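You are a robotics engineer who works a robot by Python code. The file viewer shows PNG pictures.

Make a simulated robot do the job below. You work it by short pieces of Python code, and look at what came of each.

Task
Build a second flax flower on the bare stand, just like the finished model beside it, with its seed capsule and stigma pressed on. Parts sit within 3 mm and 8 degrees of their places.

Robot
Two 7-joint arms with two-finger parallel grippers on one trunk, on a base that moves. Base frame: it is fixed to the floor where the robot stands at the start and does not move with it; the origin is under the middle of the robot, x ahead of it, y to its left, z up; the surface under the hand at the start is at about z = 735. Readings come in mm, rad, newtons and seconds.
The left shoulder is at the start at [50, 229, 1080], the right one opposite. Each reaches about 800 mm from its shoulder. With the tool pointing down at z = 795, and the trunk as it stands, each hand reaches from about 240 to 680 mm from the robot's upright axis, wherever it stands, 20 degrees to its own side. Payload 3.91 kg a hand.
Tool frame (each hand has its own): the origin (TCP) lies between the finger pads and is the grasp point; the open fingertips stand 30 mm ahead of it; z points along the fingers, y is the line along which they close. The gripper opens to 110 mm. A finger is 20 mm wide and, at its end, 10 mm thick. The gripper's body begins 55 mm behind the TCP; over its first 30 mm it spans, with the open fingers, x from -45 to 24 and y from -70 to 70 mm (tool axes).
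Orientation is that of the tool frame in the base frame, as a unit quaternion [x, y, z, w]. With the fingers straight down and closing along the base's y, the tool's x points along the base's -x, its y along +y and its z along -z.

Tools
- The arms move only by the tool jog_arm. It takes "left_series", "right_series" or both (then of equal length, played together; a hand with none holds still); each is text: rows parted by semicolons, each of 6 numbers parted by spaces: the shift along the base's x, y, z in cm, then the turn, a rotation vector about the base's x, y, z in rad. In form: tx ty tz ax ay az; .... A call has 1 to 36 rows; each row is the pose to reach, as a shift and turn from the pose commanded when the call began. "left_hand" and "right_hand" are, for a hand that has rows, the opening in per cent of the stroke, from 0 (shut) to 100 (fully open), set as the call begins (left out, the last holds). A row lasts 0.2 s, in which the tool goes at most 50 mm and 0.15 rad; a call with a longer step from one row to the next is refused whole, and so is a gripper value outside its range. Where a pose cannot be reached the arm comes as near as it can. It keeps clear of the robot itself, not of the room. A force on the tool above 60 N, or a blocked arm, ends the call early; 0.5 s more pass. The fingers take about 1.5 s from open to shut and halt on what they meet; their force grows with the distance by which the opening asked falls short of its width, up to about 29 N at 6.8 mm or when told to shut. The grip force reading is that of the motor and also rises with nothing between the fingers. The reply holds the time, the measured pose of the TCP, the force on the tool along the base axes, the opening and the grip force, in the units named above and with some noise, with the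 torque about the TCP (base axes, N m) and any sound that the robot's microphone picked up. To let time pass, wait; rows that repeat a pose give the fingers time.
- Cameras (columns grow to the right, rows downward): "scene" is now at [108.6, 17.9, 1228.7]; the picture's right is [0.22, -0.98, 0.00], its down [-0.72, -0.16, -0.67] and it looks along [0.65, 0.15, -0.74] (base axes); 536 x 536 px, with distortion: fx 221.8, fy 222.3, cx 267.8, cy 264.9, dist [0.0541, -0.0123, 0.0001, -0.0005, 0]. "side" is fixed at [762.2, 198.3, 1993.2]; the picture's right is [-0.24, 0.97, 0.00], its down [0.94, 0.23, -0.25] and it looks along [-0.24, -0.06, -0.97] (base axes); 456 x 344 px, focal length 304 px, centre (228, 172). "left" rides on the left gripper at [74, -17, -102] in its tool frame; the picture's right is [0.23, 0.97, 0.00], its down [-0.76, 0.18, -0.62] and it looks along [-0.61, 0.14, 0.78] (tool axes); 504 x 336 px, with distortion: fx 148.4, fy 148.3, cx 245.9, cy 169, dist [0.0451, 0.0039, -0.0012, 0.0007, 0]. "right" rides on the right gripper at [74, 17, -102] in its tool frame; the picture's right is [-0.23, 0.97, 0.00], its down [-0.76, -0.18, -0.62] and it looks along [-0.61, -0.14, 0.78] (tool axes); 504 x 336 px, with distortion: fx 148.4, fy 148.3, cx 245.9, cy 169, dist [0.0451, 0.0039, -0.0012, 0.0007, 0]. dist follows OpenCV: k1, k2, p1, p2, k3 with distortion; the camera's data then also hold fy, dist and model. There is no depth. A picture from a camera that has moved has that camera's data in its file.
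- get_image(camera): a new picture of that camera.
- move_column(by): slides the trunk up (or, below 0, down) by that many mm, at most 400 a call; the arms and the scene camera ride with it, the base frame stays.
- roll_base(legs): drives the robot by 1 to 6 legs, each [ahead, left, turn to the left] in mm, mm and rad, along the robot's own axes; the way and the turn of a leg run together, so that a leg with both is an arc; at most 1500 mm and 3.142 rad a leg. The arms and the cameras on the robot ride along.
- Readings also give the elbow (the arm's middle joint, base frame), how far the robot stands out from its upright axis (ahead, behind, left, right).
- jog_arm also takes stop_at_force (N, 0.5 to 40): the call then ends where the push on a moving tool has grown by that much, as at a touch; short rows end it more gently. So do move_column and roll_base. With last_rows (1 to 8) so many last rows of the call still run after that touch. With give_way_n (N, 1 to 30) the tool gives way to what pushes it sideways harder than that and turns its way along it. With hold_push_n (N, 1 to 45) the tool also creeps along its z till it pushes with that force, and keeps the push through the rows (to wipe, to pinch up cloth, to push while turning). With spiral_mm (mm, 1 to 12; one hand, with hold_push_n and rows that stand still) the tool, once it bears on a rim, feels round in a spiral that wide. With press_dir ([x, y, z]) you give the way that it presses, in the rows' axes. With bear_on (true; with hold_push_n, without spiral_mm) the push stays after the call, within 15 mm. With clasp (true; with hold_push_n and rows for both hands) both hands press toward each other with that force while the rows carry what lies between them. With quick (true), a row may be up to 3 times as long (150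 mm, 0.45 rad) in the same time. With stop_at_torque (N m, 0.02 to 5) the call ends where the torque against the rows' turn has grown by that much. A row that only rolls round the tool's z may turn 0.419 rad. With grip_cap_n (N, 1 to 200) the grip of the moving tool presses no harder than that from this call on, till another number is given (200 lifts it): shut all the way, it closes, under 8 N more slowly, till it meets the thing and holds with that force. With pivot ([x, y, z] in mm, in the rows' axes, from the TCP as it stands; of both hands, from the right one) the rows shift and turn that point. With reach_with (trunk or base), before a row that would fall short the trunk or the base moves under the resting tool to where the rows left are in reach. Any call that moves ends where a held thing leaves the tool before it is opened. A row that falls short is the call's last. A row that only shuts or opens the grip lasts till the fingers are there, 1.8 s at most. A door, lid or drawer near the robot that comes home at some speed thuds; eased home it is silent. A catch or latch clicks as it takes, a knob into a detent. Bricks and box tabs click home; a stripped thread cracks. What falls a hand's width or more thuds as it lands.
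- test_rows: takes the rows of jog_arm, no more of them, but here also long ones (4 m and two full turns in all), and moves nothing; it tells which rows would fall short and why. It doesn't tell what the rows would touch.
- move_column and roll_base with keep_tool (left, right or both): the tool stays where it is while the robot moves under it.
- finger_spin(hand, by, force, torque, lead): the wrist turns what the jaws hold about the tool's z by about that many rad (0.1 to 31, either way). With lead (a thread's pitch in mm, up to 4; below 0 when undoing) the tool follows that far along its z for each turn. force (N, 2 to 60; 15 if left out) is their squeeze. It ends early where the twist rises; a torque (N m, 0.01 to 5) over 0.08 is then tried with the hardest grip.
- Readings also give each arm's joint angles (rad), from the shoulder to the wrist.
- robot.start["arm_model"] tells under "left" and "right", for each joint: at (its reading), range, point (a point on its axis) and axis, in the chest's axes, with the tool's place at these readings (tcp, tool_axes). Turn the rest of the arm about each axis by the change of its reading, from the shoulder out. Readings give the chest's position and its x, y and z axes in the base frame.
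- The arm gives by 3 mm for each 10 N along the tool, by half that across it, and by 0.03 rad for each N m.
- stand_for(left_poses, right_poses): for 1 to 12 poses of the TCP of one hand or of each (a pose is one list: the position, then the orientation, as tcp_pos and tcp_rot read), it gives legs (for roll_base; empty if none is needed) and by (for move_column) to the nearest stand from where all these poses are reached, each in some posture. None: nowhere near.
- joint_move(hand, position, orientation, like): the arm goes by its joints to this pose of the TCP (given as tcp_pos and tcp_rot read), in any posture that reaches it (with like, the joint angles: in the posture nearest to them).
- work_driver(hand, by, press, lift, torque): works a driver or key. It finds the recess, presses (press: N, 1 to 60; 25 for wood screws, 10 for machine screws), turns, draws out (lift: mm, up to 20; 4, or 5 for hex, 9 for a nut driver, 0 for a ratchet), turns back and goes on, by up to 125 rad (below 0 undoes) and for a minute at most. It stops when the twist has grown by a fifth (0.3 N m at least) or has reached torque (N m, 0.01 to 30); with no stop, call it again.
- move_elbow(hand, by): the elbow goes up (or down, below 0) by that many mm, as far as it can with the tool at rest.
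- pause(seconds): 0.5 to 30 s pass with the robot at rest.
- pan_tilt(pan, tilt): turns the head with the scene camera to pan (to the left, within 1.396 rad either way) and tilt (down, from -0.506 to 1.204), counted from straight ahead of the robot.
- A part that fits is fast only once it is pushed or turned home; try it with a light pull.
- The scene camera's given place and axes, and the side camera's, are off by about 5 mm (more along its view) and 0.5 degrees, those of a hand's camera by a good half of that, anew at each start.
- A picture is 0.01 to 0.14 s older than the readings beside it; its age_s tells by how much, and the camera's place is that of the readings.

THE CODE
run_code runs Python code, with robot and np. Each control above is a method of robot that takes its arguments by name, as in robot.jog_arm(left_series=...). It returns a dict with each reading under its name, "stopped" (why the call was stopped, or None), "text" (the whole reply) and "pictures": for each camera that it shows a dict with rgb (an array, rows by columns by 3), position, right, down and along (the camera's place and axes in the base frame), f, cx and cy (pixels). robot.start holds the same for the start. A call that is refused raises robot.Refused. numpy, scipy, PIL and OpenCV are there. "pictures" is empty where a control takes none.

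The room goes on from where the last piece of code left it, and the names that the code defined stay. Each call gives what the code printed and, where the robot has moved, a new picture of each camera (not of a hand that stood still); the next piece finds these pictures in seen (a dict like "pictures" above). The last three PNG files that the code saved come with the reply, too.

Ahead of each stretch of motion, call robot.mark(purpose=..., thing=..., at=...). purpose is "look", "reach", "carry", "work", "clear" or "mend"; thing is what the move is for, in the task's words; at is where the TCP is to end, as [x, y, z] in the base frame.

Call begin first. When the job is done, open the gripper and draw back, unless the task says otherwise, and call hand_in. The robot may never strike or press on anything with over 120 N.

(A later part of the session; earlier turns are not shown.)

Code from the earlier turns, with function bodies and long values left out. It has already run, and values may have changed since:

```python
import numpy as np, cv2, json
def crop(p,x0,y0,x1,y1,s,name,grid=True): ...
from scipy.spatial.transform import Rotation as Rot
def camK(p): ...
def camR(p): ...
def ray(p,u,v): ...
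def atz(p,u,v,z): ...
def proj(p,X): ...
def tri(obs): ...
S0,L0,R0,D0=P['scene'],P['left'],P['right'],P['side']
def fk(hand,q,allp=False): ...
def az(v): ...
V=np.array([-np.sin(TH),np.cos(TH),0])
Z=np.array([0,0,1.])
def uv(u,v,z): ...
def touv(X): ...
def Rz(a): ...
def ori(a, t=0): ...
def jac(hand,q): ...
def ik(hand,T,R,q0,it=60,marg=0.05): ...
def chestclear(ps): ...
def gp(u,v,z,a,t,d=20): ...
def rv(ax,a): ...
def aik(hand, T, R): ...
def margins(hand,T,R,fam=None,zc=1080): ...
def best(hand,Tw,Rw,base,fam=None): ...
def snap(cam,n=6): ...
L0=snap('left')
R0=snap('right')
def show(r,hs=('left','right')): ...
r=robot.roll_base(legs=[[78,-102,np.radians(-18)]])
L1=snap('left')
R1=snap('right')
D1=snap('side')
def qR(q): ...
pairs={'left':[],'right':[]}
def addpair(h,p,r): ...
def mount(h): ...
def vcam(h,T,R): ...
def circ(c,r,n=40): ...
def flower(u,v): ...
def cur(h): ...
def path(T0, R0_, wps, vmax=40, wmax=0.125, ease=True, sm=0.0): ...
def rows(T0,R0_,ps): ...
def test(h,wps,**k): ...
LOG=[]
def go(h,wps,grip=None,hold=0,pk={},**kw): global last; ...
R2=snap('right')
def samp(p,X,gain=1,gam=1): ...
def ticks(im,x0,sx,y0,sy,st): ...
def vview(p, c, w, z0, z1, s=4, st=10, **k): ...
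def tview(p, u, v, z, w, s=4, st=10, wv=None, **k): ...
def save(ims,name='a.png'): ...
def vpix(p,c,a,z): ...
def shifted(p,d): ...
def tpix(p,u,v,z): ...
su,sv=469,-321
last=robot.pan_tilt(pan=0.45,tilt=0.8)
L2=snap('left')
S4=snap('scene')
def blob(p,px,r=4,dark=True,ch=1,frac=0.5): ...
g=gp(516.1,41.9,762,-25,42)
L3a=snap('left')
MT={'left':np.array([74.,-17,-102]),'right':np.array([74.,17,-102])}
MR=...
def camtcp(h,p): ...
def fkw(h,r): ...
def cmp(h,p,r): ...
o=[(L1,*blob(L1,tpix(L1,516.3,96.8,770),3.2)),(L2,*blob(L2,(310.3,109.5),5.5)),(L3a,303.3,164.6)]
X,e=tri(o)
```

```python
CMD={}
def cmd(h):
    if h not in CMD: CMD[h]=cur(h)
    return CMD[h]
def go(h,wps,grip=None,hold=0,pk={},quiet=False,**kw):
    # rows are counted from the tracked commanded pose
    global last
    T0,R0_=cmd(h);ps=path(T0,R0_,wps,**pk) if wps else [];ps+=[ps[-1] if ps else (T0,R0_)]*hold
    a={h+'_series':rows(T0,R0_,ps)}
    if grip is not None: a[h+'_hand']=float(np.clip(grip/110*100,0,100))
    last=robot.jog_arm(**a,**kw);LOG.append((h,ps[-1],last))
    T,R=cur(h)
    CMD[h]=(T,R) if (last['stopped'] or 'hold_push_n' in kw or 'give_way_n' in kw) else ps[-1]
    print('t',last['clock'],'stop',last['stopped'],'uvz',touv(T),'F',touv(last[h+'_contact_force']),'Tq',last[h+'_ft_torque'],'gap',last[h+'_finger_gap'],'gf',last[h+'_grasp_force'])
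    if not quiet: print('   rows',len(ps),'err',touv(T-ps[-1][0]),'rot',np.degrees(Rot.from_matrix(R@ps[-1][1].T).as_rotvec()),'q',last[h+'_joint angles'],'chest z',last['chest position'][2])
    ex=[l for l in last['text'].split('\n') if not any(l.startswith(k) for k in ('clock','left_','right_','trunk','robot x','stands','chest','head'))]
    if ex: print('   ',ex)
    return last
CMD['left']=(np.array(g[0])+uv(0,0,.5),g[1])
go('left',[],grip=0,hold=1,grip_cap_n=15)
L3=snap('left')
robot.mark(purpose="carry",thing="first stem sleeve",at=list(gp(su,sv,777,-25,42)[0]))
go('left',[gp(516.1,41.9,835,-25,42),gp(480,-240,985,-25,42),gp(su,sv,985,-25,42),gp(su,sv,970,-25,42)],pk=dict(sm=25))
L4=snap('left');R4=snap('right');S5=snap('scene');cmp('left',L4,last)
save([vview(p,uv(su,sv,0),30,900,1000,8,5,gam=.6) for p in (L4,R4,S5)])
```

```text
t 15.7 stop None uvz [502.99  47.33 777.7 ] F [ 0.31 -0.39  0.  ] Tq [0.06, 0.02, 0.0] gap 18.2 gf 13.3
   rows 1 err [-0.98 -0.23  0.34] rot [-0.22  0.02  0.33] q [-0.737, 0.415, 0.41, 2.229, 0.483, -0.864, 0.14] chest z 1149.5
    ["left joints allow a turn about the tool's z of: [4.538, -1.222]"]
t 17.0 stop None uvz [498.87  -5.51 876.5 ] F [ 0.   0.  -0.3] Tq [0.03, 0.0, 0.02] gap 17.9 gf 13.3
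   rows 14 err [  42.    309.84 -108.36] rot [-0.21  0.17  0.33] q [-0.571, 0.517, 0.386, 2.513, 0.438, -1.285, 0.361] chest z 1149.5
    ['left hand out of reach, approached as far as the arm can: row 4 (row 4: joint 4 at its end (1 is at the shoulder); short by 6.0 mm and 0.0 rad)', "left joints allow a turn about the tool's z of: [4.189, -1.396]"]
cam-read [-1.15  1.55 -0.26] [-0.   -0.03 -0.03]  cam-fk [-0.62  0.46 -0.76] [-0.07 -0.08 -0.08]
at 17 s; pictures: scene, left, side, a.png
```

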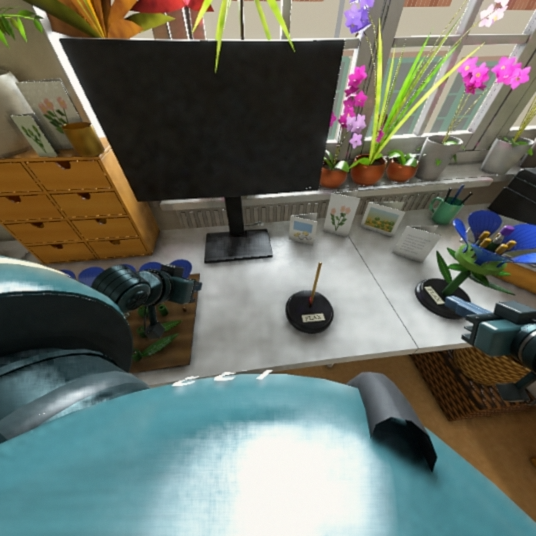

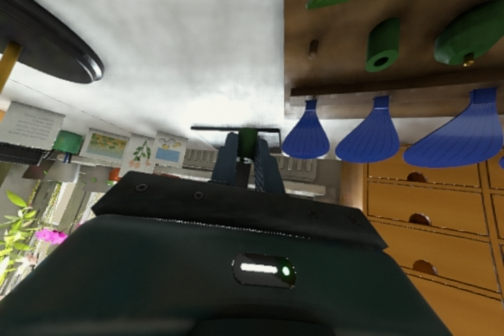

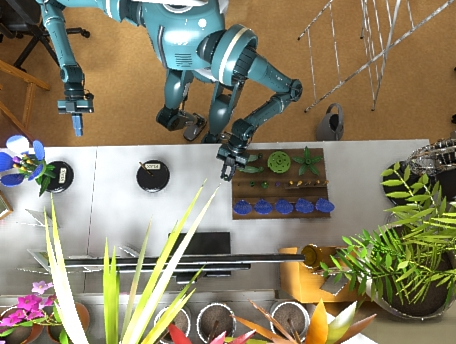

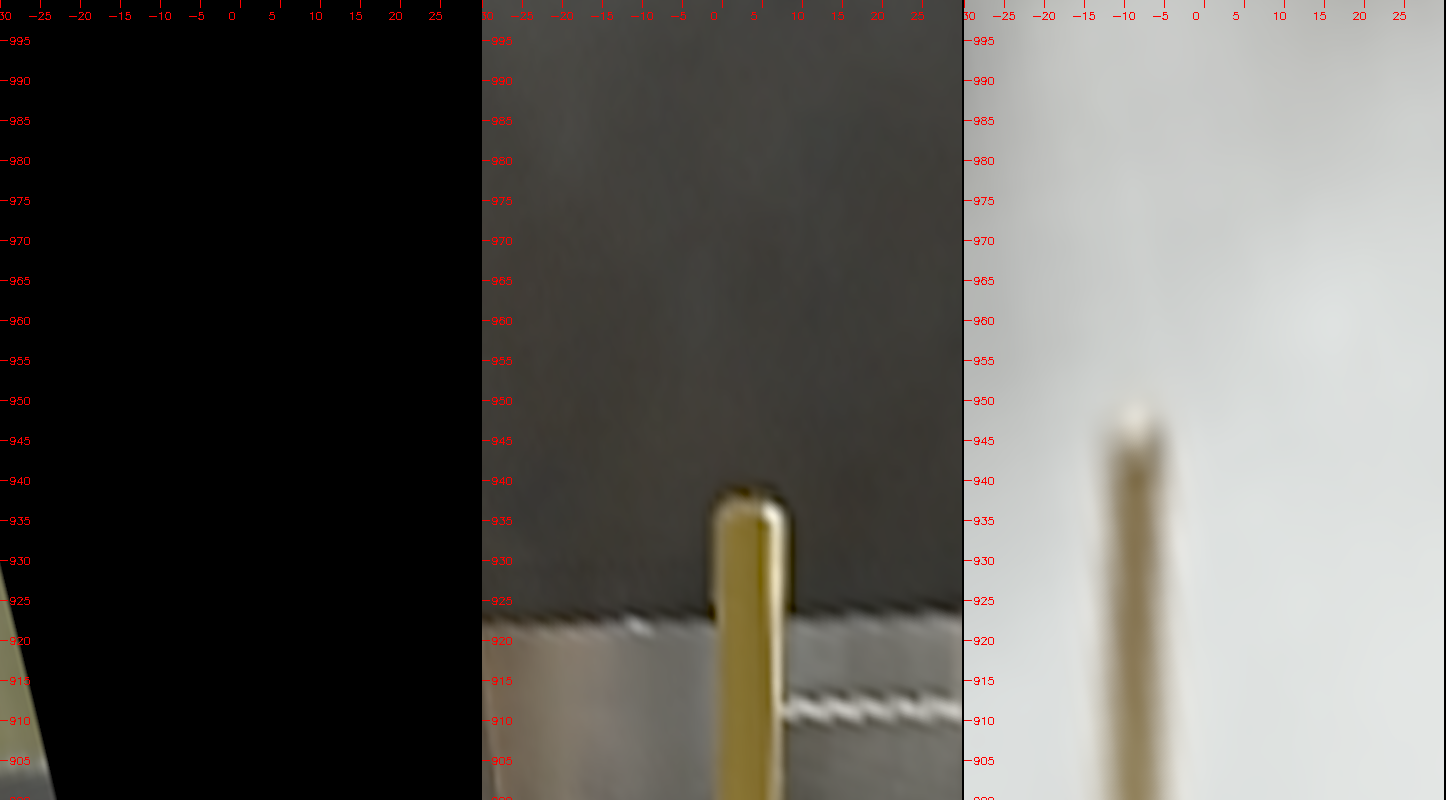

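```python
_go=go
def test(h,wps,pk={}):
    T0,R0_=cmd(h);ps=path(T0,R0_,wps,**pk);t=robot.test_rows(**{h+'_series':rows(T0,R0_,ps)});return t['text']
def go(h,wps,pk={},**k):
    if wps:
        t=test(h,wps,pk)
        if 'every row is in reach' not in t: raise RuntimeError(t)
    r_=_go(h,wps,pk=pk,**k)
    if 'out of reach' in r_['text']: CMD[h]=cur(h);raise RuntimeError('fell short')
    return r_
CMD['left']=(cur('left')[0],ori(-25,42))
go('left',[gp(550,-110,915,-25,42),gp(510,-260,985,-25,42),gp(su,sv-2,985,-25,42),gp(su,sv-2,970,-25,42)],pk=dict(sm=30))
L5=snap('left');R5=snap('right');S5=snap('scene');cmp('left',L5,last)
save([vview(p,uv(su,sv,0),30,900,1000,8,5,gam=.6) for p in (L5,R5,S5)])
```

```text
t 19.7 stop None uvz [ 454.42 -315.15  984.4 ] F [-0.57  0.57 -0.2 ] Tq [0.03, -0.04, -0.02] gap 17.9 gf 12.8
   rows 11 err [-2.45  2.19 -0.46] rot [-0.03  0.    0.15] q [0.988, 0.363, -1.073, 2.115, 0.386, -1.981, 1.3] chest z 1149.2
    ["left joints allow a turn about the tool's z of: [5.411, -1.745]"]
cam-read [0.54 0.22 0.68] [-0.05 -0.07 -0.04]  cam-fk [-1.64  0.4   0.27] [-0.08 -0.09 -0.04]
at 20 s; pictures: scene, left, side, a.png
```

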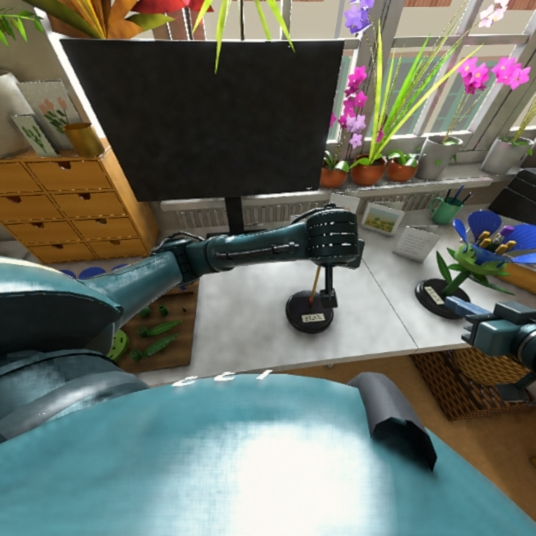

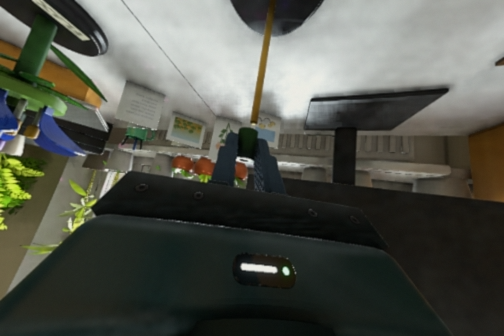

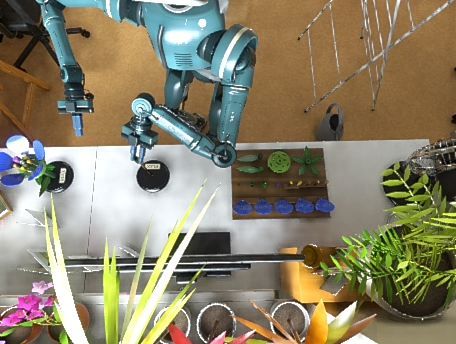

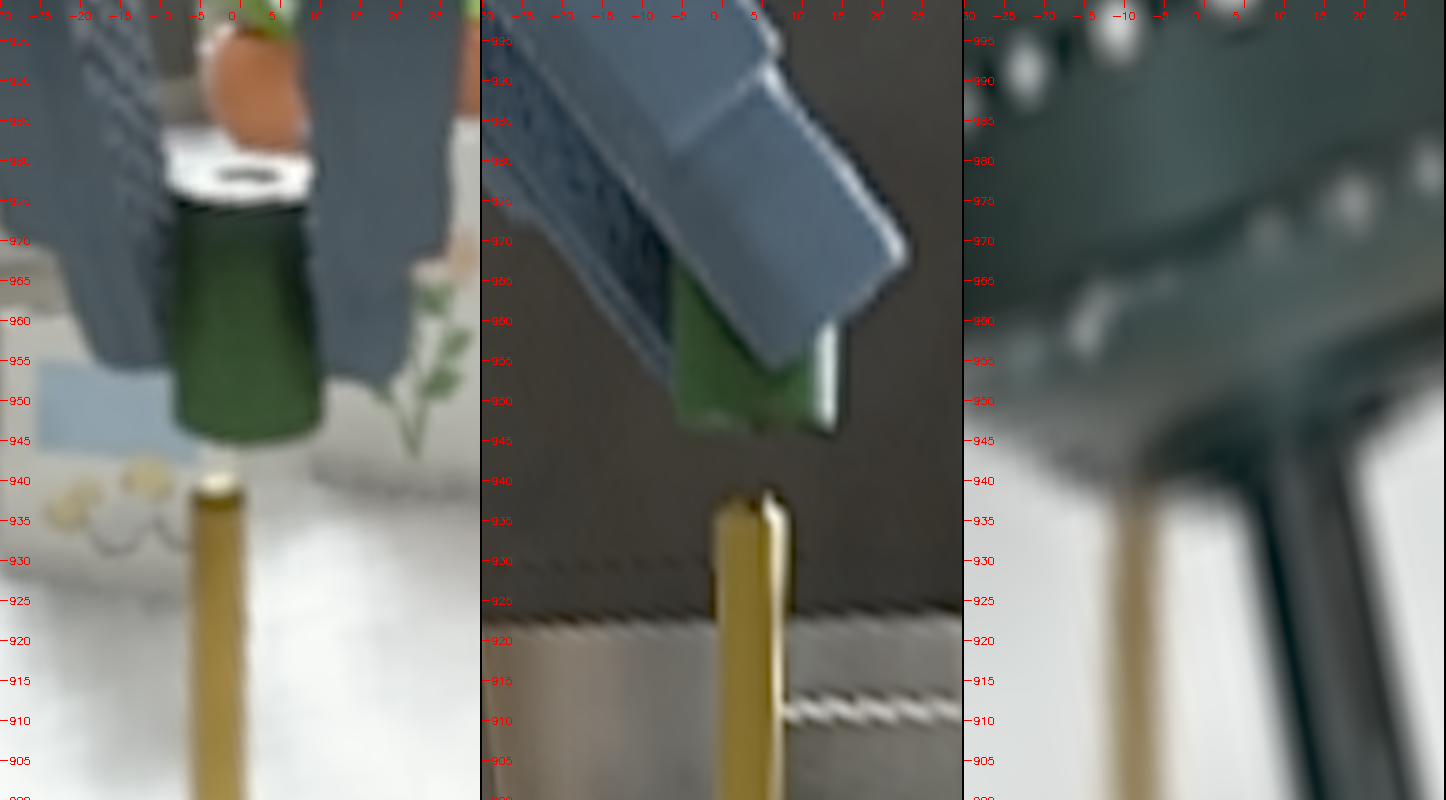

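```python
def rtv(p,c):
    d=np.array(c)-p['position'];d[2]=0;d/=np.linalg.norm(d);return np.cross(d,Z)
def edges(p,c,z0,z1,guess,w=2.0):
    rt=rtv(p,c);a=np.arange(min(guess)-6,max(guess)+6,.05);zz=np.linspace(z0,z1,15)
    X=np.array([c[0],c[1],0])+a[None,:,None]*rt+zz[:,None,None]*Z
    px=proj(p,X.reshape(-1,3)).astype(np.float32).reshape(len(zz),len(a),2)
    pr=cv2.remap(p['f32'],px[...,0],px[...,1],cv2.INTER_CUBIC).mean(0)
    from scipy.ndimage import gaussian_filter1d
    gr=np.linalg.norm(gaussian_filter1d(pr,5,axis=0,order=1),axis=1);out=[]
    for g_ in guess:
        m=np.abs(a-g_)<w;k=np.clip(gr[m]-.5*gr[m].max(),0,None);out.append((a[m]*k).sum()/k.sum())
    return np.array(out)
def solve2(ps,c,offs):
    A=np.array([rtv(p,c)[:2] for p in ps]);return np.r_[np.linalg.lstsq(A,np.array(offs),rcond=None)[0],0]
c=uv(su,sv,0)
eL=edges(L5,c,915,933,[-6,.5]),edges(L5,c,948,951,[-8.3,10.6]);eR=edges(R5,c,895,908,[-.3,7.5]),edges(R5,c,948,951,[-5.7,14.2]);print(eL,eR)
d=solve2([L5,R5],c,[eL[0].mean()-eL[1].mean(),-0.5]);print(touv(d),'rod',touv(c+solve2([L5,R5],c,[eL[0].mean(),eR[0].mean()])))
T,R=cmd('left')
go('left',[(T+d-3*Z,R),(T+d-22*Z,R)],pk=dict(vmax=6),stop_at_force=4)
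L6=snap('left');R6=snap('right');cmp('left',L6,last)
save([vview(p,uv(su,sv,0),30,890,990,8,5,gam=.6) for p in (L6,R6)])
```

```text
(array([-6.25,  0.89]), array([-8.59, 10.66])) (array([-0.48,  7.33]), array([-5.88, 13.84]))
[2.79 3.01 0.  ] rod [ 475.27 -320.19    0.  ]
t 21.2 stop None uvz [ 458.88 -313.55  962.3 ] F [-0.41  0.01 -0.2 ] Tq [-0.01, 0.02, 0.0] gap 17.9 gf 12.6
   rows 6 err [-0.78  0.78 -0.56] rot [ 0.01 -0.    0.05] q [0.942, 0.391, -1.1, 2.112, 0.346, -1.927, 1.304] chest z 1149.2
    ["left joints allow a turn about the tool's z of: [5.411, -2.443]"]
cam-read [-0.02  1.5   0.88] [ 0.03  0.06 -0.06]  cam-fk [0.13 0.5  1.11] [-0.05 -0.01  0.  ]
at 21 s; pictures: scene, left, side, a.png
```

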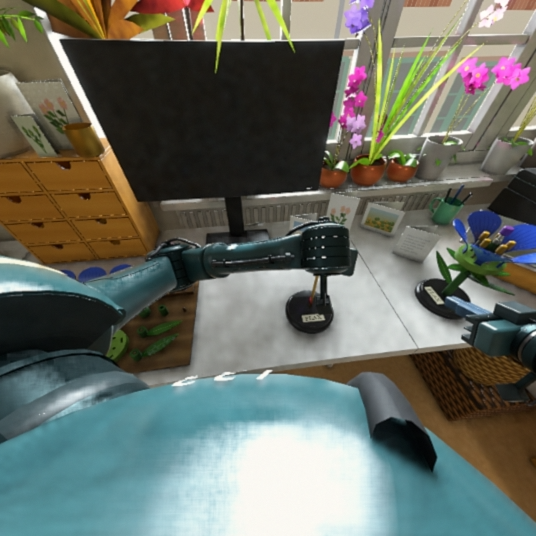

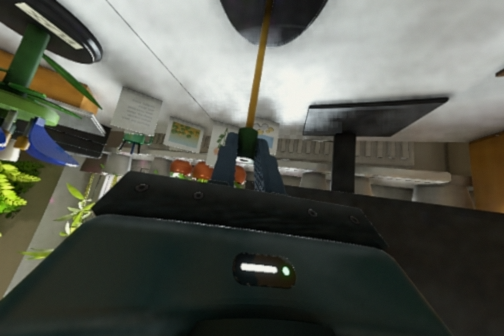

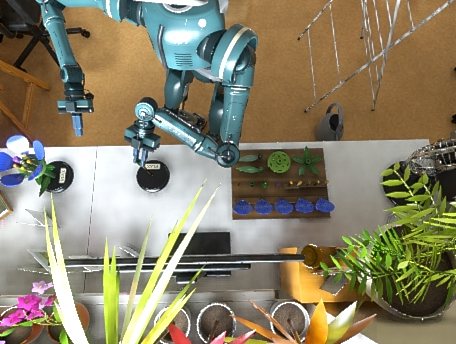

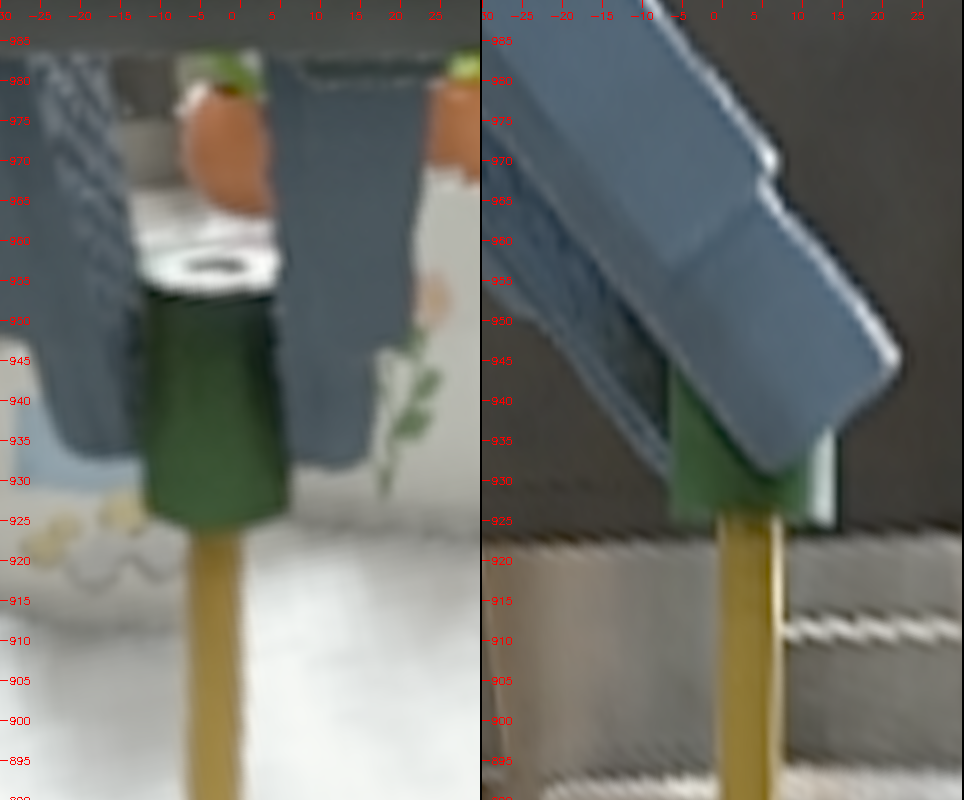

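```python
def down(h,dz,slow=6,f=4,d=np.zeros(3),step=1.5,**kw):
    # straight down; the last 'slow' mm in short rows
    global last
    T,R=cmd(h);n1=int(np.ceil(max(dz-slow,0)/20));zs=list(np.linspace(0,dz-slow,n1+1)[1:]) if n1 else []
    z0=zs[-1] if zs else 0;n2=int(np.ceil((dz-z0)/step));zs+=list(np.linspace(z0,dz,n2+1)[1:])
    return play(h,[(T+d*min(1,(i+1)/1)-z*Z,R) for i,z in enumerate(zs)],stop_at_force=f,**kw)
def play(h,ps,grip=None,**kw):
    global last
    T0,R0_=cmd(h);a={h+'_series':rows(T0,R0_,ps)}
    t=robot.test_rows(**a)['text']
    if 'every row is in reach' not in t: raise RuntimeError(t)
    if grip is not None: a[h+'_hand']=float(np.clip(grip/110*100,0,100))
    last=robot.jog_arm(**a,**kw);LOG.append((h,ps[-1],last));T,R=cur(h)
    CMD[h]=(T,ps[-1][1]) if (last['stopped'] or 'hold_push_n' in kw or 'give_way_n' in kw) else ps[-1]
    print('t',last['clock'],'stop',last['stopped'],'uvz',touv(T),'F',touv(last[h+'_contact_force']),'Tq',last[h+'_ft_torque'],'gap',last[h+'_finger_gap'],'gf',last[h+'_grasp_force'])
    print('   rows',len(ps),'err',touv(T-ps[-1][0]),'rot',np.degrees(Rot.from_matrix(R@ps[-1][1].T).as_rotvec()),'q',last[h+'_joint angles'])
    ex=[l for l in last['text'].split('\n') if not any(l.startswith(k) for k in ('clock','left_','right_','trunk','robot x','stands','chest','head','left joints allow'))]
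    if ex: print('   ',ex)
    if 'out of reach' in last['text']: CMD[h]=cur(h);raise RuntimeError('fell short')
    return last
down('left',170.5,slow=7,f=5)
L7=snap('left');R7=snap('right');S7=snap('scene');cmp('left',L7,last)
save([vview(L7,uv(su+3,sv,0),40,735,830,6,5,gam=.6),vview(R7,uv(su,sv,0),100,760,960,3,10,gam=.6)])
```

```text
t 29.6 stop stopped in row 14 (left hand): the force on the tool changed by as much as was asked; the commanded pose now lies on the row's line, as far along as the tool got uvz [ 457.62 -312.08  794.4 ] F [-0.3  -0.33  0.9 ] Tq [0.02, -0.01, -0.01] gap 17.9 gf 12.9
   rows 14 err [-2.04  2.26  2.04] rot [-0.05 -0.25  0.15] q [0.696, 0.438, -1.307, 1.871, 0.052, -1.529, 1.431]
    ["stopped in row 14 (left hand): the force on the tool changed by as much as was asked; the commanded pose now lies on the row's line, as far along as the tool got"]
cam-read [ 0.47 -0.55  1.66] [-0.06  0.1  -0.15]  cam-fk [-0.69  0.6   0.55] [ 0.07  0.12 -0.04]
at 30 s; pictures: scene, left, side, a.png
```

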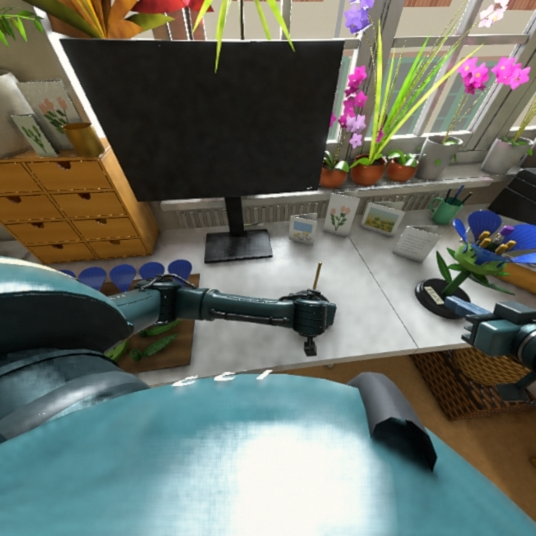

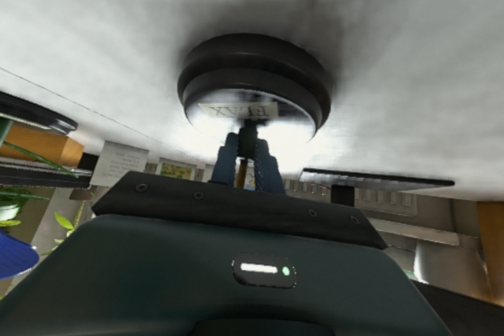

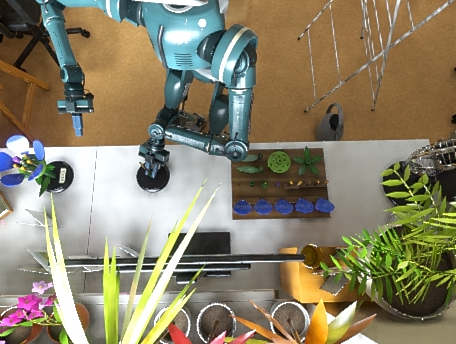

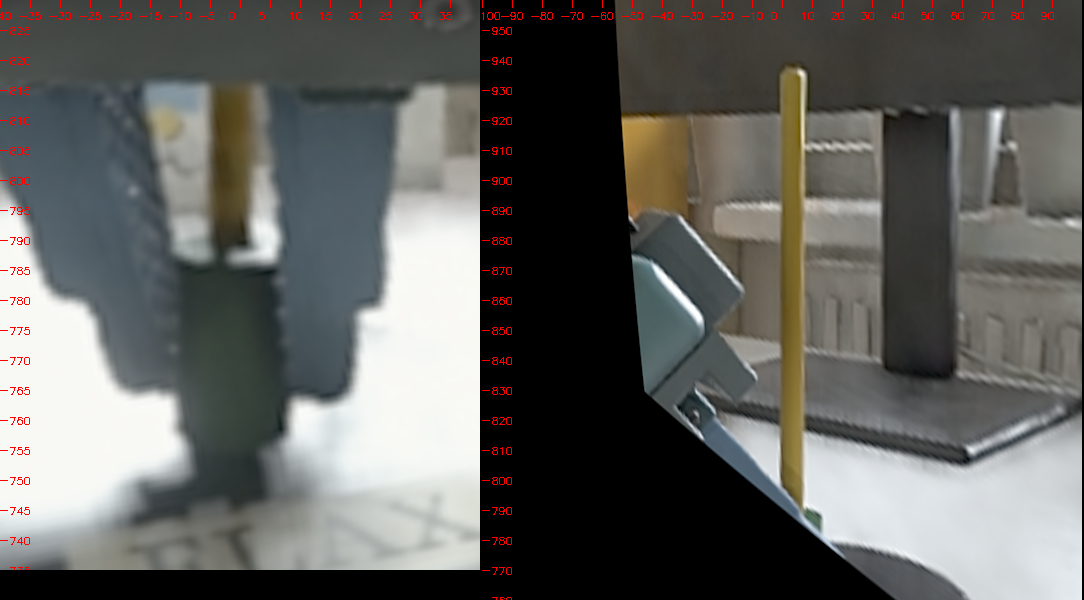

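```python
for k,o in {'A tip':[(L0,102,64.5),(L3a,142,126),(L2,175.5,4.5)],'B tip':[(L0,114,88.5),(L3a,194,153.5),(L2,212,77.5),(L1,242.3,16.3)],
 'B hub':[(L0,173.3,86.7),(L3a,436,129)]}.items():
    X,e=tri(o);print(k,touv(X),e)
for z in (765,767,769): print(z,touv(atz(L0,160.3,46.3,z)),touv(atz(L0,173.3,86.7,z)))
save([vview(L3a,uv(452,137,0),60,735,800,7,5,gam=.6)]);crop(L3a,370,30,504,160,7,'b.png');crop(L4,270,0,504,170,5,'c.png')
```

```text
A tip [420.37  36.37 786.44] [1.6, 1.1, 2.4]
B tip [456.71  30.98 783.92] [2.4, 0.5, 1.8, 1.2]
B hub [455.69 136.07 766.33] [0.9, 0.9]
765 [395.13 136.   765.  ] [455.29 136.21 765.  ]
767 [395.15 136.86 767.  ] [454.95 137.07 767.  ]
769 [395.17 137.73 769.  ] [454.62 137.93 769.  ]
at 30 s; pictures: a.png, b.png, c.png
```

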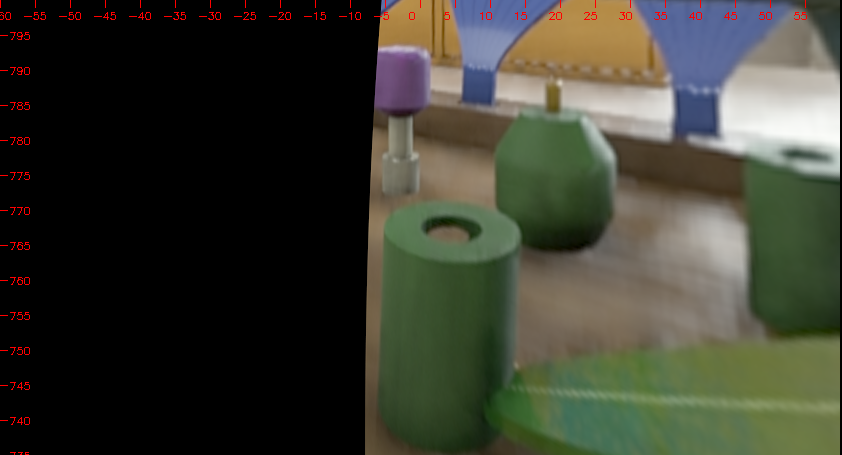

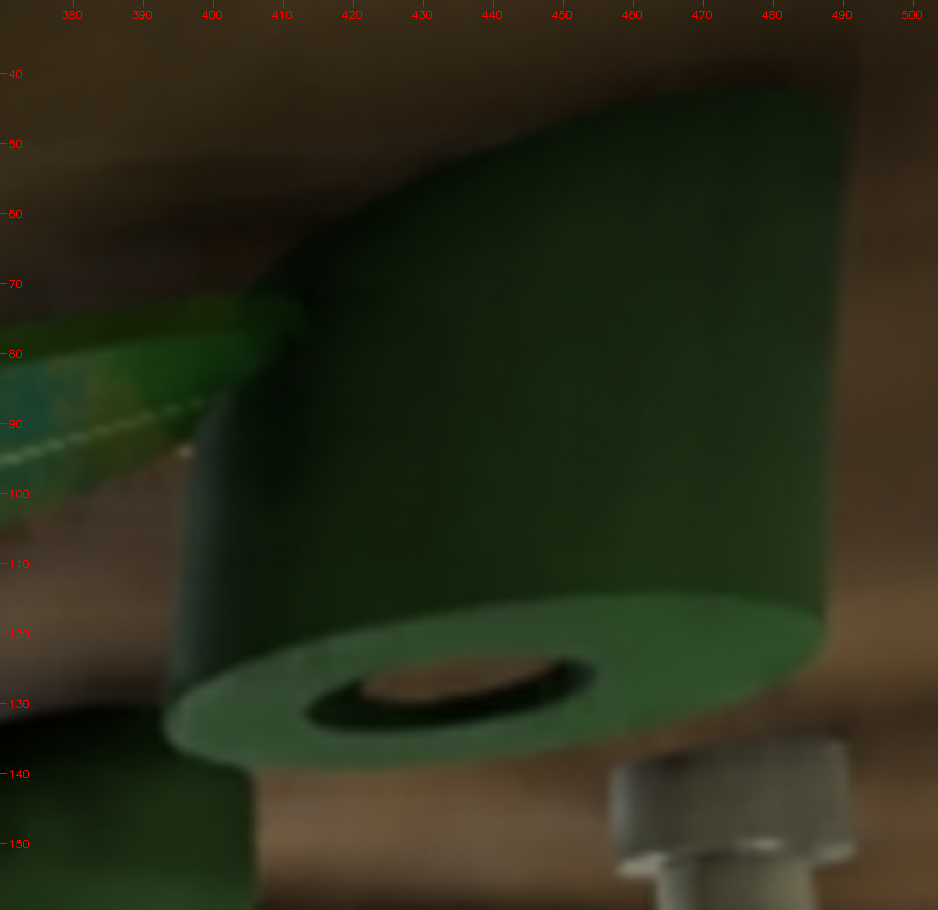

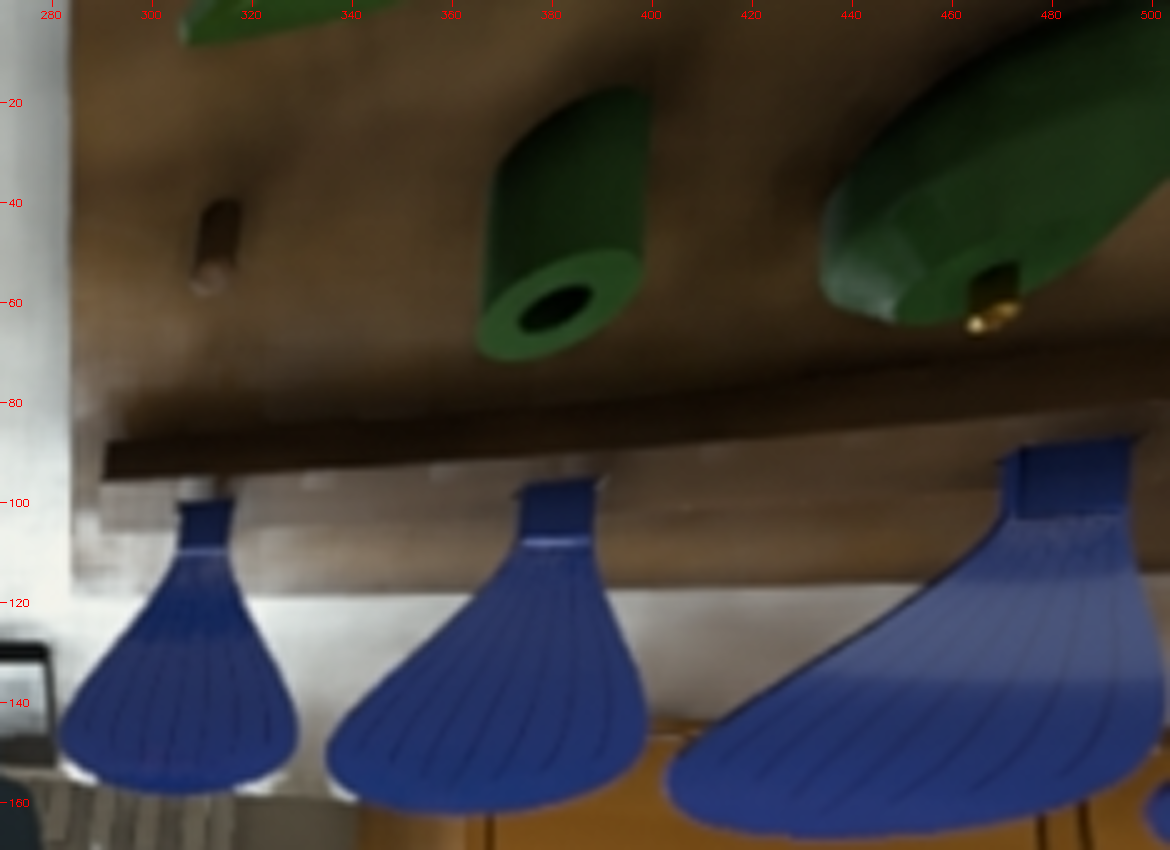

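```python
print('monitor',[touv(atz(D1,200,262,z)) for z in (950,1300)], touv(tri([(S4,137,200),(S0,199,159)])[0]), touv(tri([(S4,320,190),(R2,300,140)])[0]))
T,R=cmd('left');b=-Rz(15-25)@np.array([1,0,0])
Wl=[(T+b*38+Z*8,R),(T+b*45+Z*60+V*40,R),gp(440,-60,880,20,0),gp(395.5,136.5,840,69,-44),gp(395.5,136.5,805,69,-44)]
print(test('left',Wl,dict(sm=25)))
for w in path(T,R,Wl,sm=25): print(touv(w[0]),touv(w[0]+w[1]@MT['left']),touv(w[0]-190*w[1][:,2]))
```

```text
monitor [array([819.83, -98.34, 950.  ]), array([ 809.  ,  -67.27, 1300.  ])] [831.1  174.51 930.16] [ 798.27 -409.07  944.05]
every row is in reach
[ 438.97 -303.11  799.07] [ 320.09 -266.43  825.35] [ 323.74 -249.38  940.27]
[ 421.46 -282.25  819.18] [ 302.58 -245.57  845.46] [ 306.24 -228.52  960.37]
[ 418.14 -257.87  846.44] [ 299.25 -221.19  872.72] [ 302.91 -204.14  987.64]
[ 419.01 -234.99  858.67] [ 299.99 -206.75  893.42] [ 310.52 -189.55 1007.88]
[ 421.66 -212.83  863.9 ] [ 304.11 -194.93  908.94] [ 322.94 -176.9  1022.21]
[ 424.32 -190.67  869.14] [ 309.98 -182.94  924.23] [ 336.88 -163.36 1035.59]
[ 426.98 -168.51  874.37] [ 317.57 -170.64  939.13] [ 352.19 -148.83 1047.92]
[ 429.64 -146.35  879.6 ] [ 326.8  -157.88  953.49] [ 368.66 -133.18 1059.07]
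[ 432.3  -124.2   884.84] [ 337.57 -144.52  967.19] [ 386.1  -116.32 1068.97]
[ 434.96 -102.04  890.07] [ 349.76 -130.43  980.09] [ 404.28  -98.17 1077.54]
[437.62 -79.88 895.3 ] [ 363.23 -115.49  992.09] [ 422.98  -78.67 1084.74]
[438.65 -57.64 898.15] [ 375.93  -98.86 1000.8 ] [ 439.83  -56.47 1088.15]
[435.32 -35.17 894.59] [ 382.56  -75.14 1003.17] [ 447.38  -22.11 1083.76]
[431.07 -12.66 889.69] [ 388.44  -50.16 1003.47] [ 452.85   13.09 1076.67]
[426.82   9.85 884.79] [ 394.35  -24.01 1002.98] [ 457.02   48.92 1068.26]
[422.57  32.36 879.89] [ 400.14    3.26 1001.62] [ 459.75   85.18 1058.57]
[418.33  54.88 874.99] [405.64  31.57 999.34] [ 460.94  121.66 1047.68]
[414.08  77.39 870.08] [410.74  60.85 996.12] [ 460.52  158.15 1035.68]
[409.83  99.9  865.18] [415.27  91.   991.91] [ 458.42  194.44 1022.66]
[405.58 122.41 860.28] [419.12 121.89 986.71] [ 454.62  230.34 1008.76]
[401.73 142.83 852.21] [422.55 151.31 977.36] [449.49 263.55 990.93]
[400.48 149.47 833.03] [422.67 159.83 957.81] [447.78 272.69 969.7 ]
[400.48 149.47 819.39] [422.67 159.83 944.16] [447.78 272.69 956.06]
at 30 s; pictures: scene, side
```

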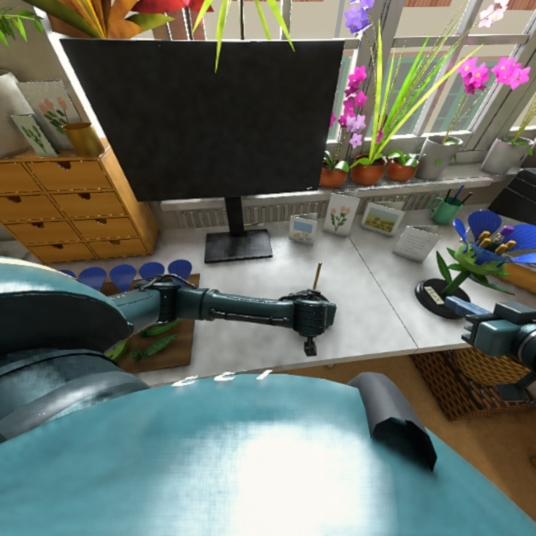

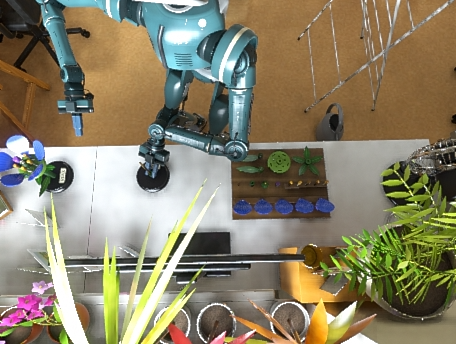

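```python
robot.mark(purpose="clear",thing="first stem sleeve",at=list(Wl[0][0]))
go('left',[],grip=36,hold=1)
robot.mark(purpose="reach",thing="lower leaf",at=list(gp(395.5,136.5,761,69,-44)[0]))
go('left',Wl,pk=dict(sm=22))
L8=snap('left');R8=snap('right');S8=snap('scene');cmp('left',L8,last)
save([tview(L8,425,100,767,60,6,10,wv=80,gam=.7)]);save([vview(p,uv(su+3,sv,0),60,735,950,4,10,gam=.6) for p in (R8,S8)],'b.png')
```

```text
t 30.1 stop None uvz [ 457.29 -311.78  796.2 ] F [-0.88 -0.18  0.8 ] Tq [0.04, -0.03, 0.01] gap 35.8 gf 0.0
   rows 1 err [-0.33  0.3   1.8 ] rot [-0.05 -0.25  0.15] q [0.695, 0.442, -1.307, 1.874, 0.052, -1.529, 1.431] chest z 1148.9
    ["left joints allow a turn about the tool's z of: [5.411, -2.269]"]
t 35.4 stop None uvz [400.37 150.4  818.8 ] F [ 0.7  -0.08  0.2 ] Tq [0.03, -0.01, 0.02] gap 35.8 gf 0.1
   rows 23 err [-0.11  0.93 -0.59] rot [-0.08  0.1  -0.25] q [-0.857, 0.595, 0.873, 1.874, 1.702, -1.717, 1.372] chest z 1149.3
    ["left joints allow a turn about the tool's z of: [4.363, -1.571]"]
cam-read [0.86 0.93 0.1 ] [ 0.17 -0.1   0.05]  cam-fk [-0.54  1.44 -0.  ] [ 0.06 -0.13 -0.1 ]
at 35 s; pictures: scene, left, side, a.png, b.png
```

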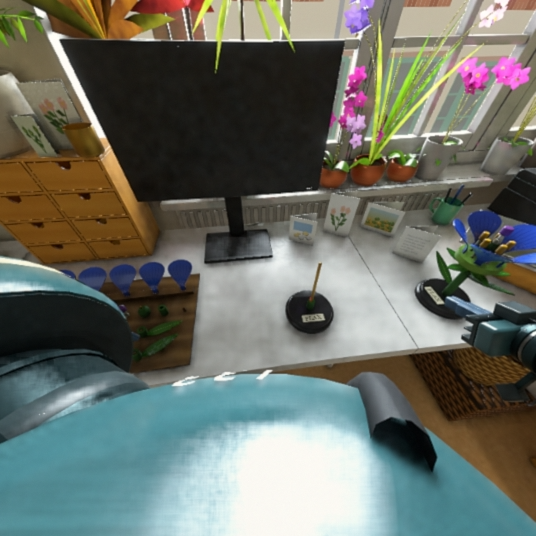

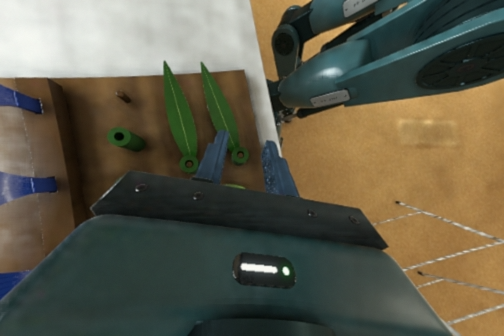

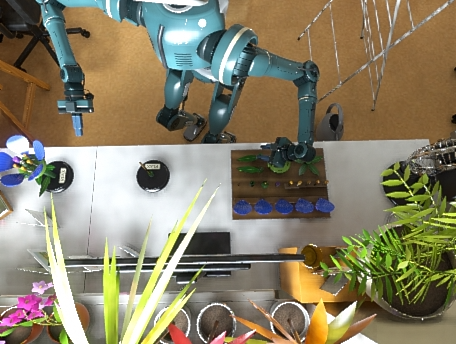

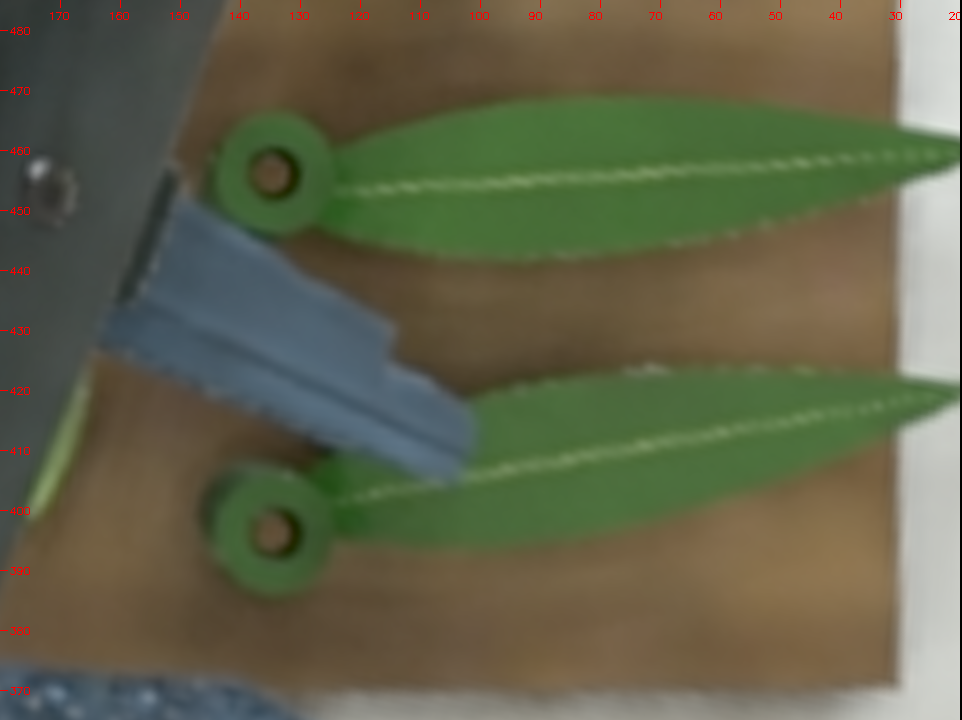

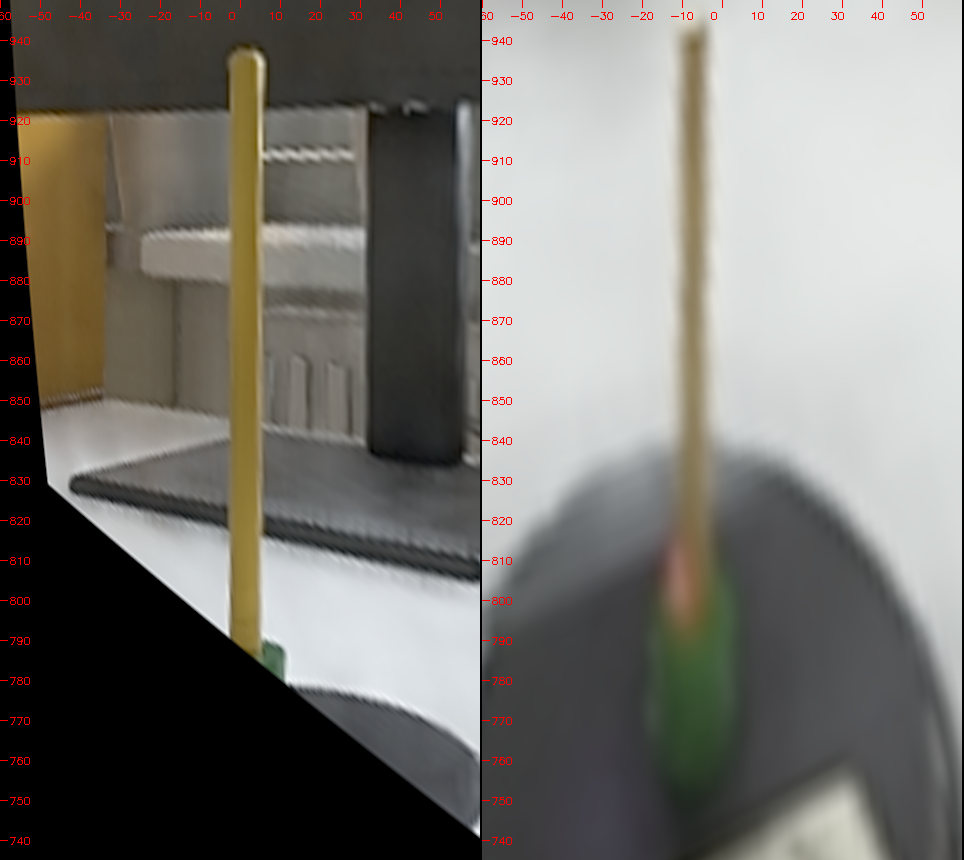

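```python
go('left',[gp(395.7,135.3,761,69,-44)],pk=dict(vmax=25),stop_at_force=6)
L9a=snap('left',3)
go('left',[],grip=0,hold=1,grip_cap_n=18)
L9=snap('left');cmp('left',L9,last);G9=camtcp('left',L9)
save([tview(p,410,90,767,40,6,10,wv=75,gam=.7) for p in (L9a,)]);save([tview(p,410,90,767,40,6,10,wv=75,gam=.7) for p in (L9,)],'b.png')
```

```text
t 37.5 stop None uvz [402.76 148.11 776.  ] F [ 0.03  0.1  -0.1 ] Tq [-0.01, 0.03, -0.03] gap 35.8 gf 0.0
   rows 4 err [ 2.08 -0.16  0.61] rot [ 0.03  0.14 -0.35] q [-0.806, 0.583, 0.764, 1.778, 1.634, -1.656, 1.286] chest z 1149.3
    ["left joints allow a turn about the tool's z of: [4.189, -1.745]"]
t 38.7 stop None uvz [401.92 148.85 776.1 ] F [ 0.37  0.62 -0.9 ] Tq [0.03, 0.0, 0.01] gap 18.8 gf 15.9
   rows 1 err [1.24 0.58 0.71] rot [ 0.03  0.14 -0.35] q [-0.806, 0.583, 0.764, 1.775, 1.634, -1.658, 1.283] chest z 1149.3
    ["left joints allow a turn about the tool's z of: [4.189, -1.745]"]
cam-read [ 0.9   1.64 -0.71] [ 0.12 -0.12  0.18]  cam-fk [ 0.52  2.27 -0.19] [ 0.14 -0.02  0.13]
at 39 s; pictures: scene, left, side, a.png, b.png
```

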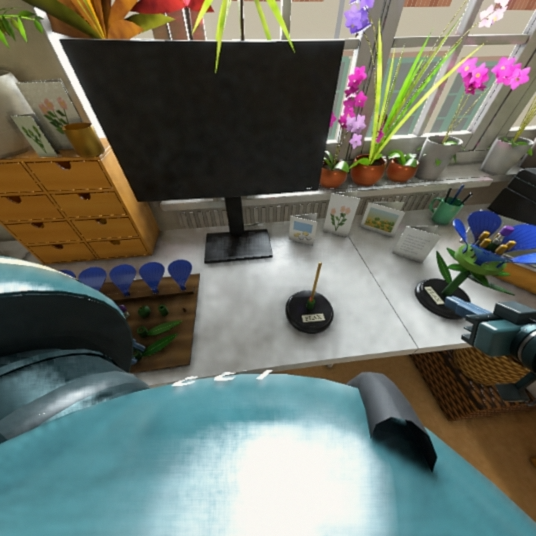

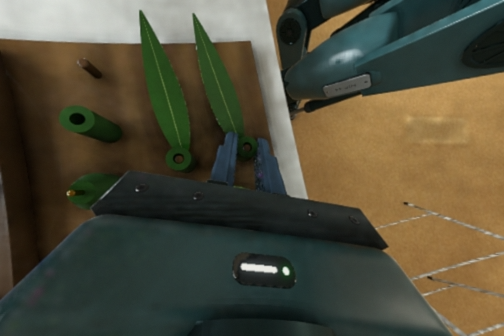

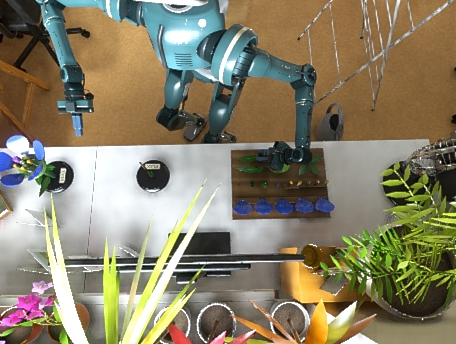

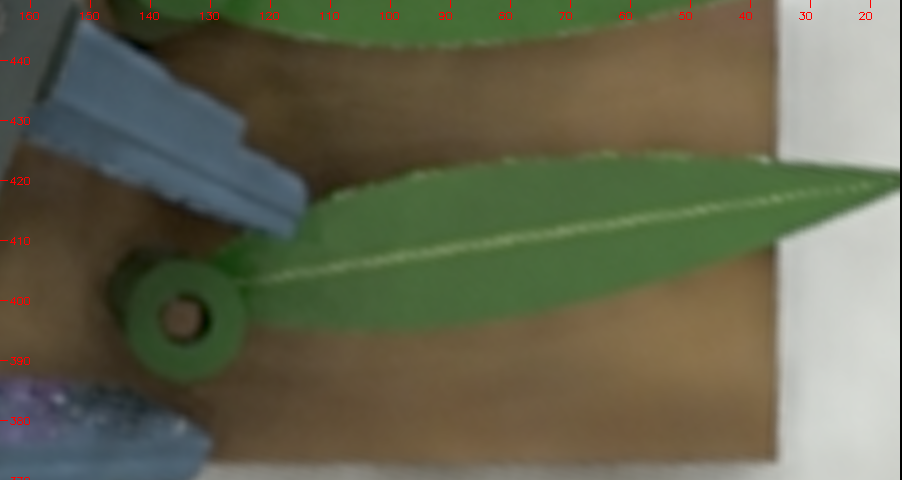

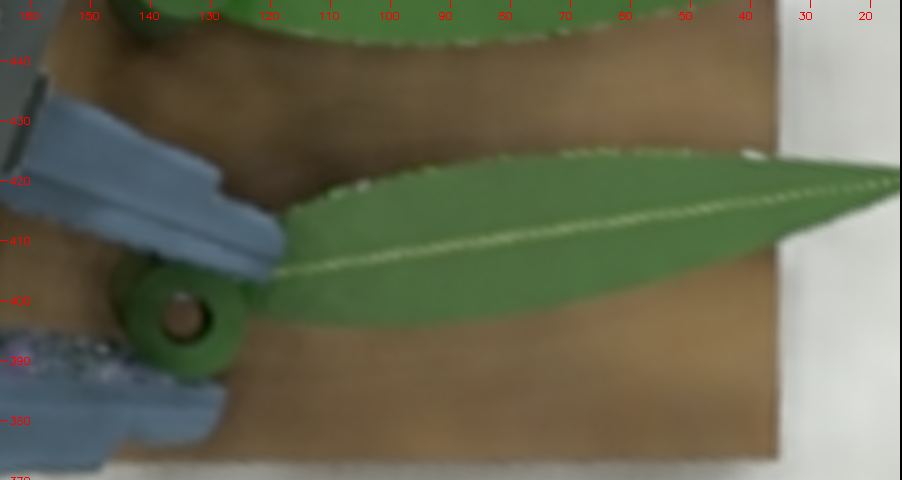

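```python
hub=uv(397.1,134.1,767);tip=atz(L9,193.7,13.3,785.5);print(touv(tip),az(touv(tip-hub)),np.linalg.norm((tip-hub)[:2]))
laz=az(touv(tip-hub));hub_t=G9[1].T@(hub-G9[0]);print('hub top in tool',hub_t)
su,sv=470.5,-318.5
def put(R,pt_tool,P): return (np.array(P)-R@pt_tool,R)
T,R=cmd('left');dl=(90-laz)-360
Rp=Rz(dl)@G9[1];print(dl)
def turned(f): return Rz(dl*f)@G9[1]
Wl=[(T+40*Z,R),put(turned(.1),hub_t,uv(400,100,860)),put(turned(.4),hub_t,uv(400,-30,920)),put(turned(.7),hub_t,uv(430,-180,980)),put(turned(.97),hub_t,uv(465,-300,990)),put(Rp,hub_t,uv(su,sv,988)),put(Rp,hub_t,uv(su,sv,975))]
print(test('left',Wl,dict(sm=12,wmax=.135)))
ps=path(T,R,Wl,sm=12,wmax=.135);print(len(ps))
for w in ps[::2]: print(touv(w[0]),touv(w[0]+w[1]@MT['left']),touv(w[0]-190*w[1][:,2]),touv(w[0]+w[1]@G9[1].T@(tip-G9[0])))
```

```text
[420.78  30.77 785.5 ] -77.09146386490904 106.0046224348969
hub top in tool [ 6.69 -0.58 18.07]
-192.90853613509097
left hand would fall short: row 26, 27, 28 (row 26: joint 3, 7 at its end (1 is at the shoulder); short by 8.0 mm and 2.705 rad; another posture of the arm reaches the last pose; with reach_with the robot looks for a place from which the rows are in reach)
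28
[400.68 148.27 797.09] [422.87 158.63 921.86] [447.98 271.49 933.76] [418.99  28.64 807.49]
[406.78 127.37 847.31] [430.55 132.83 972.11] [478.05 238.22 984.19] [400.4    6.5  857.54]
[411.65  94.66 876.19] [ 435.96   93.56 1001.  ] [ 509.52  182.72 1013.19] [373.68 -20.28 886.3 ]
[413.35  56.3  892.01] [ 436.51   48.84 1016.82] [ 530.94  115.49 1029.01] [346.47 -44.6  902.12]
[415.04  17.93 907.83] [ 435.42    4.64 1032.64] [ 544.07   44.09 1044.83] [323.97 -61.81 917.94]
[416.74 -20.44 923.65] [ 432.9   -38.62 1048.46] [ 548.1   -29.16 1060.64] [307.89 -73.39 933.76]
[420.99 -62.16 939.47] [ 431.8   -83.96 1064.28] [ 545.43 -105.14 1076.46] [302.04 -84.6  949.58]
[ 426.34 -105.32  955.29] [ 431.03 -129.2  1080.1 ] [ 535.08 -179.54 1092.28] [305.67 -95.67 965.4 ]
[ 431.69 -148.48  971.11] [ 429.93 -172.75 1095.92] [ 517.06 -248.7  1108.1 ] [ 317.82 -107.41  981.22]
[ 437.04 -191.57  986.81] [ 428.95 -214.52 1111.62] [ 493.02 -310.73 1123.81] [ 337.99 -121.98  996.92]
[ 442.78 -227.52  991.05] [ 428.94 -247.53 1115.86] [ 465.44 -357.2  1128.05] [ 365.54 -134.31 1001.16]
[ 448.57 -262.65  993.98] [ 429.95 -278.31 1118.79] [ 436.29 -393.72 1130.98] [ 398.59 -152.4  1004.09]
[ 454.36 -297.77  996.91] [ 432.28 -307.99 1121.72] [ 408.02 -421.   1133.91] [ 435.15 -178.26 1007.02]
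[ 460.76 -330.96  993.67] [ 436.91 -335.8  1118.48] [ 387.21 -440.16 1130.67] [ 469.67 -210.24 1003.78]
at 39 s; pictures: scene, side
```

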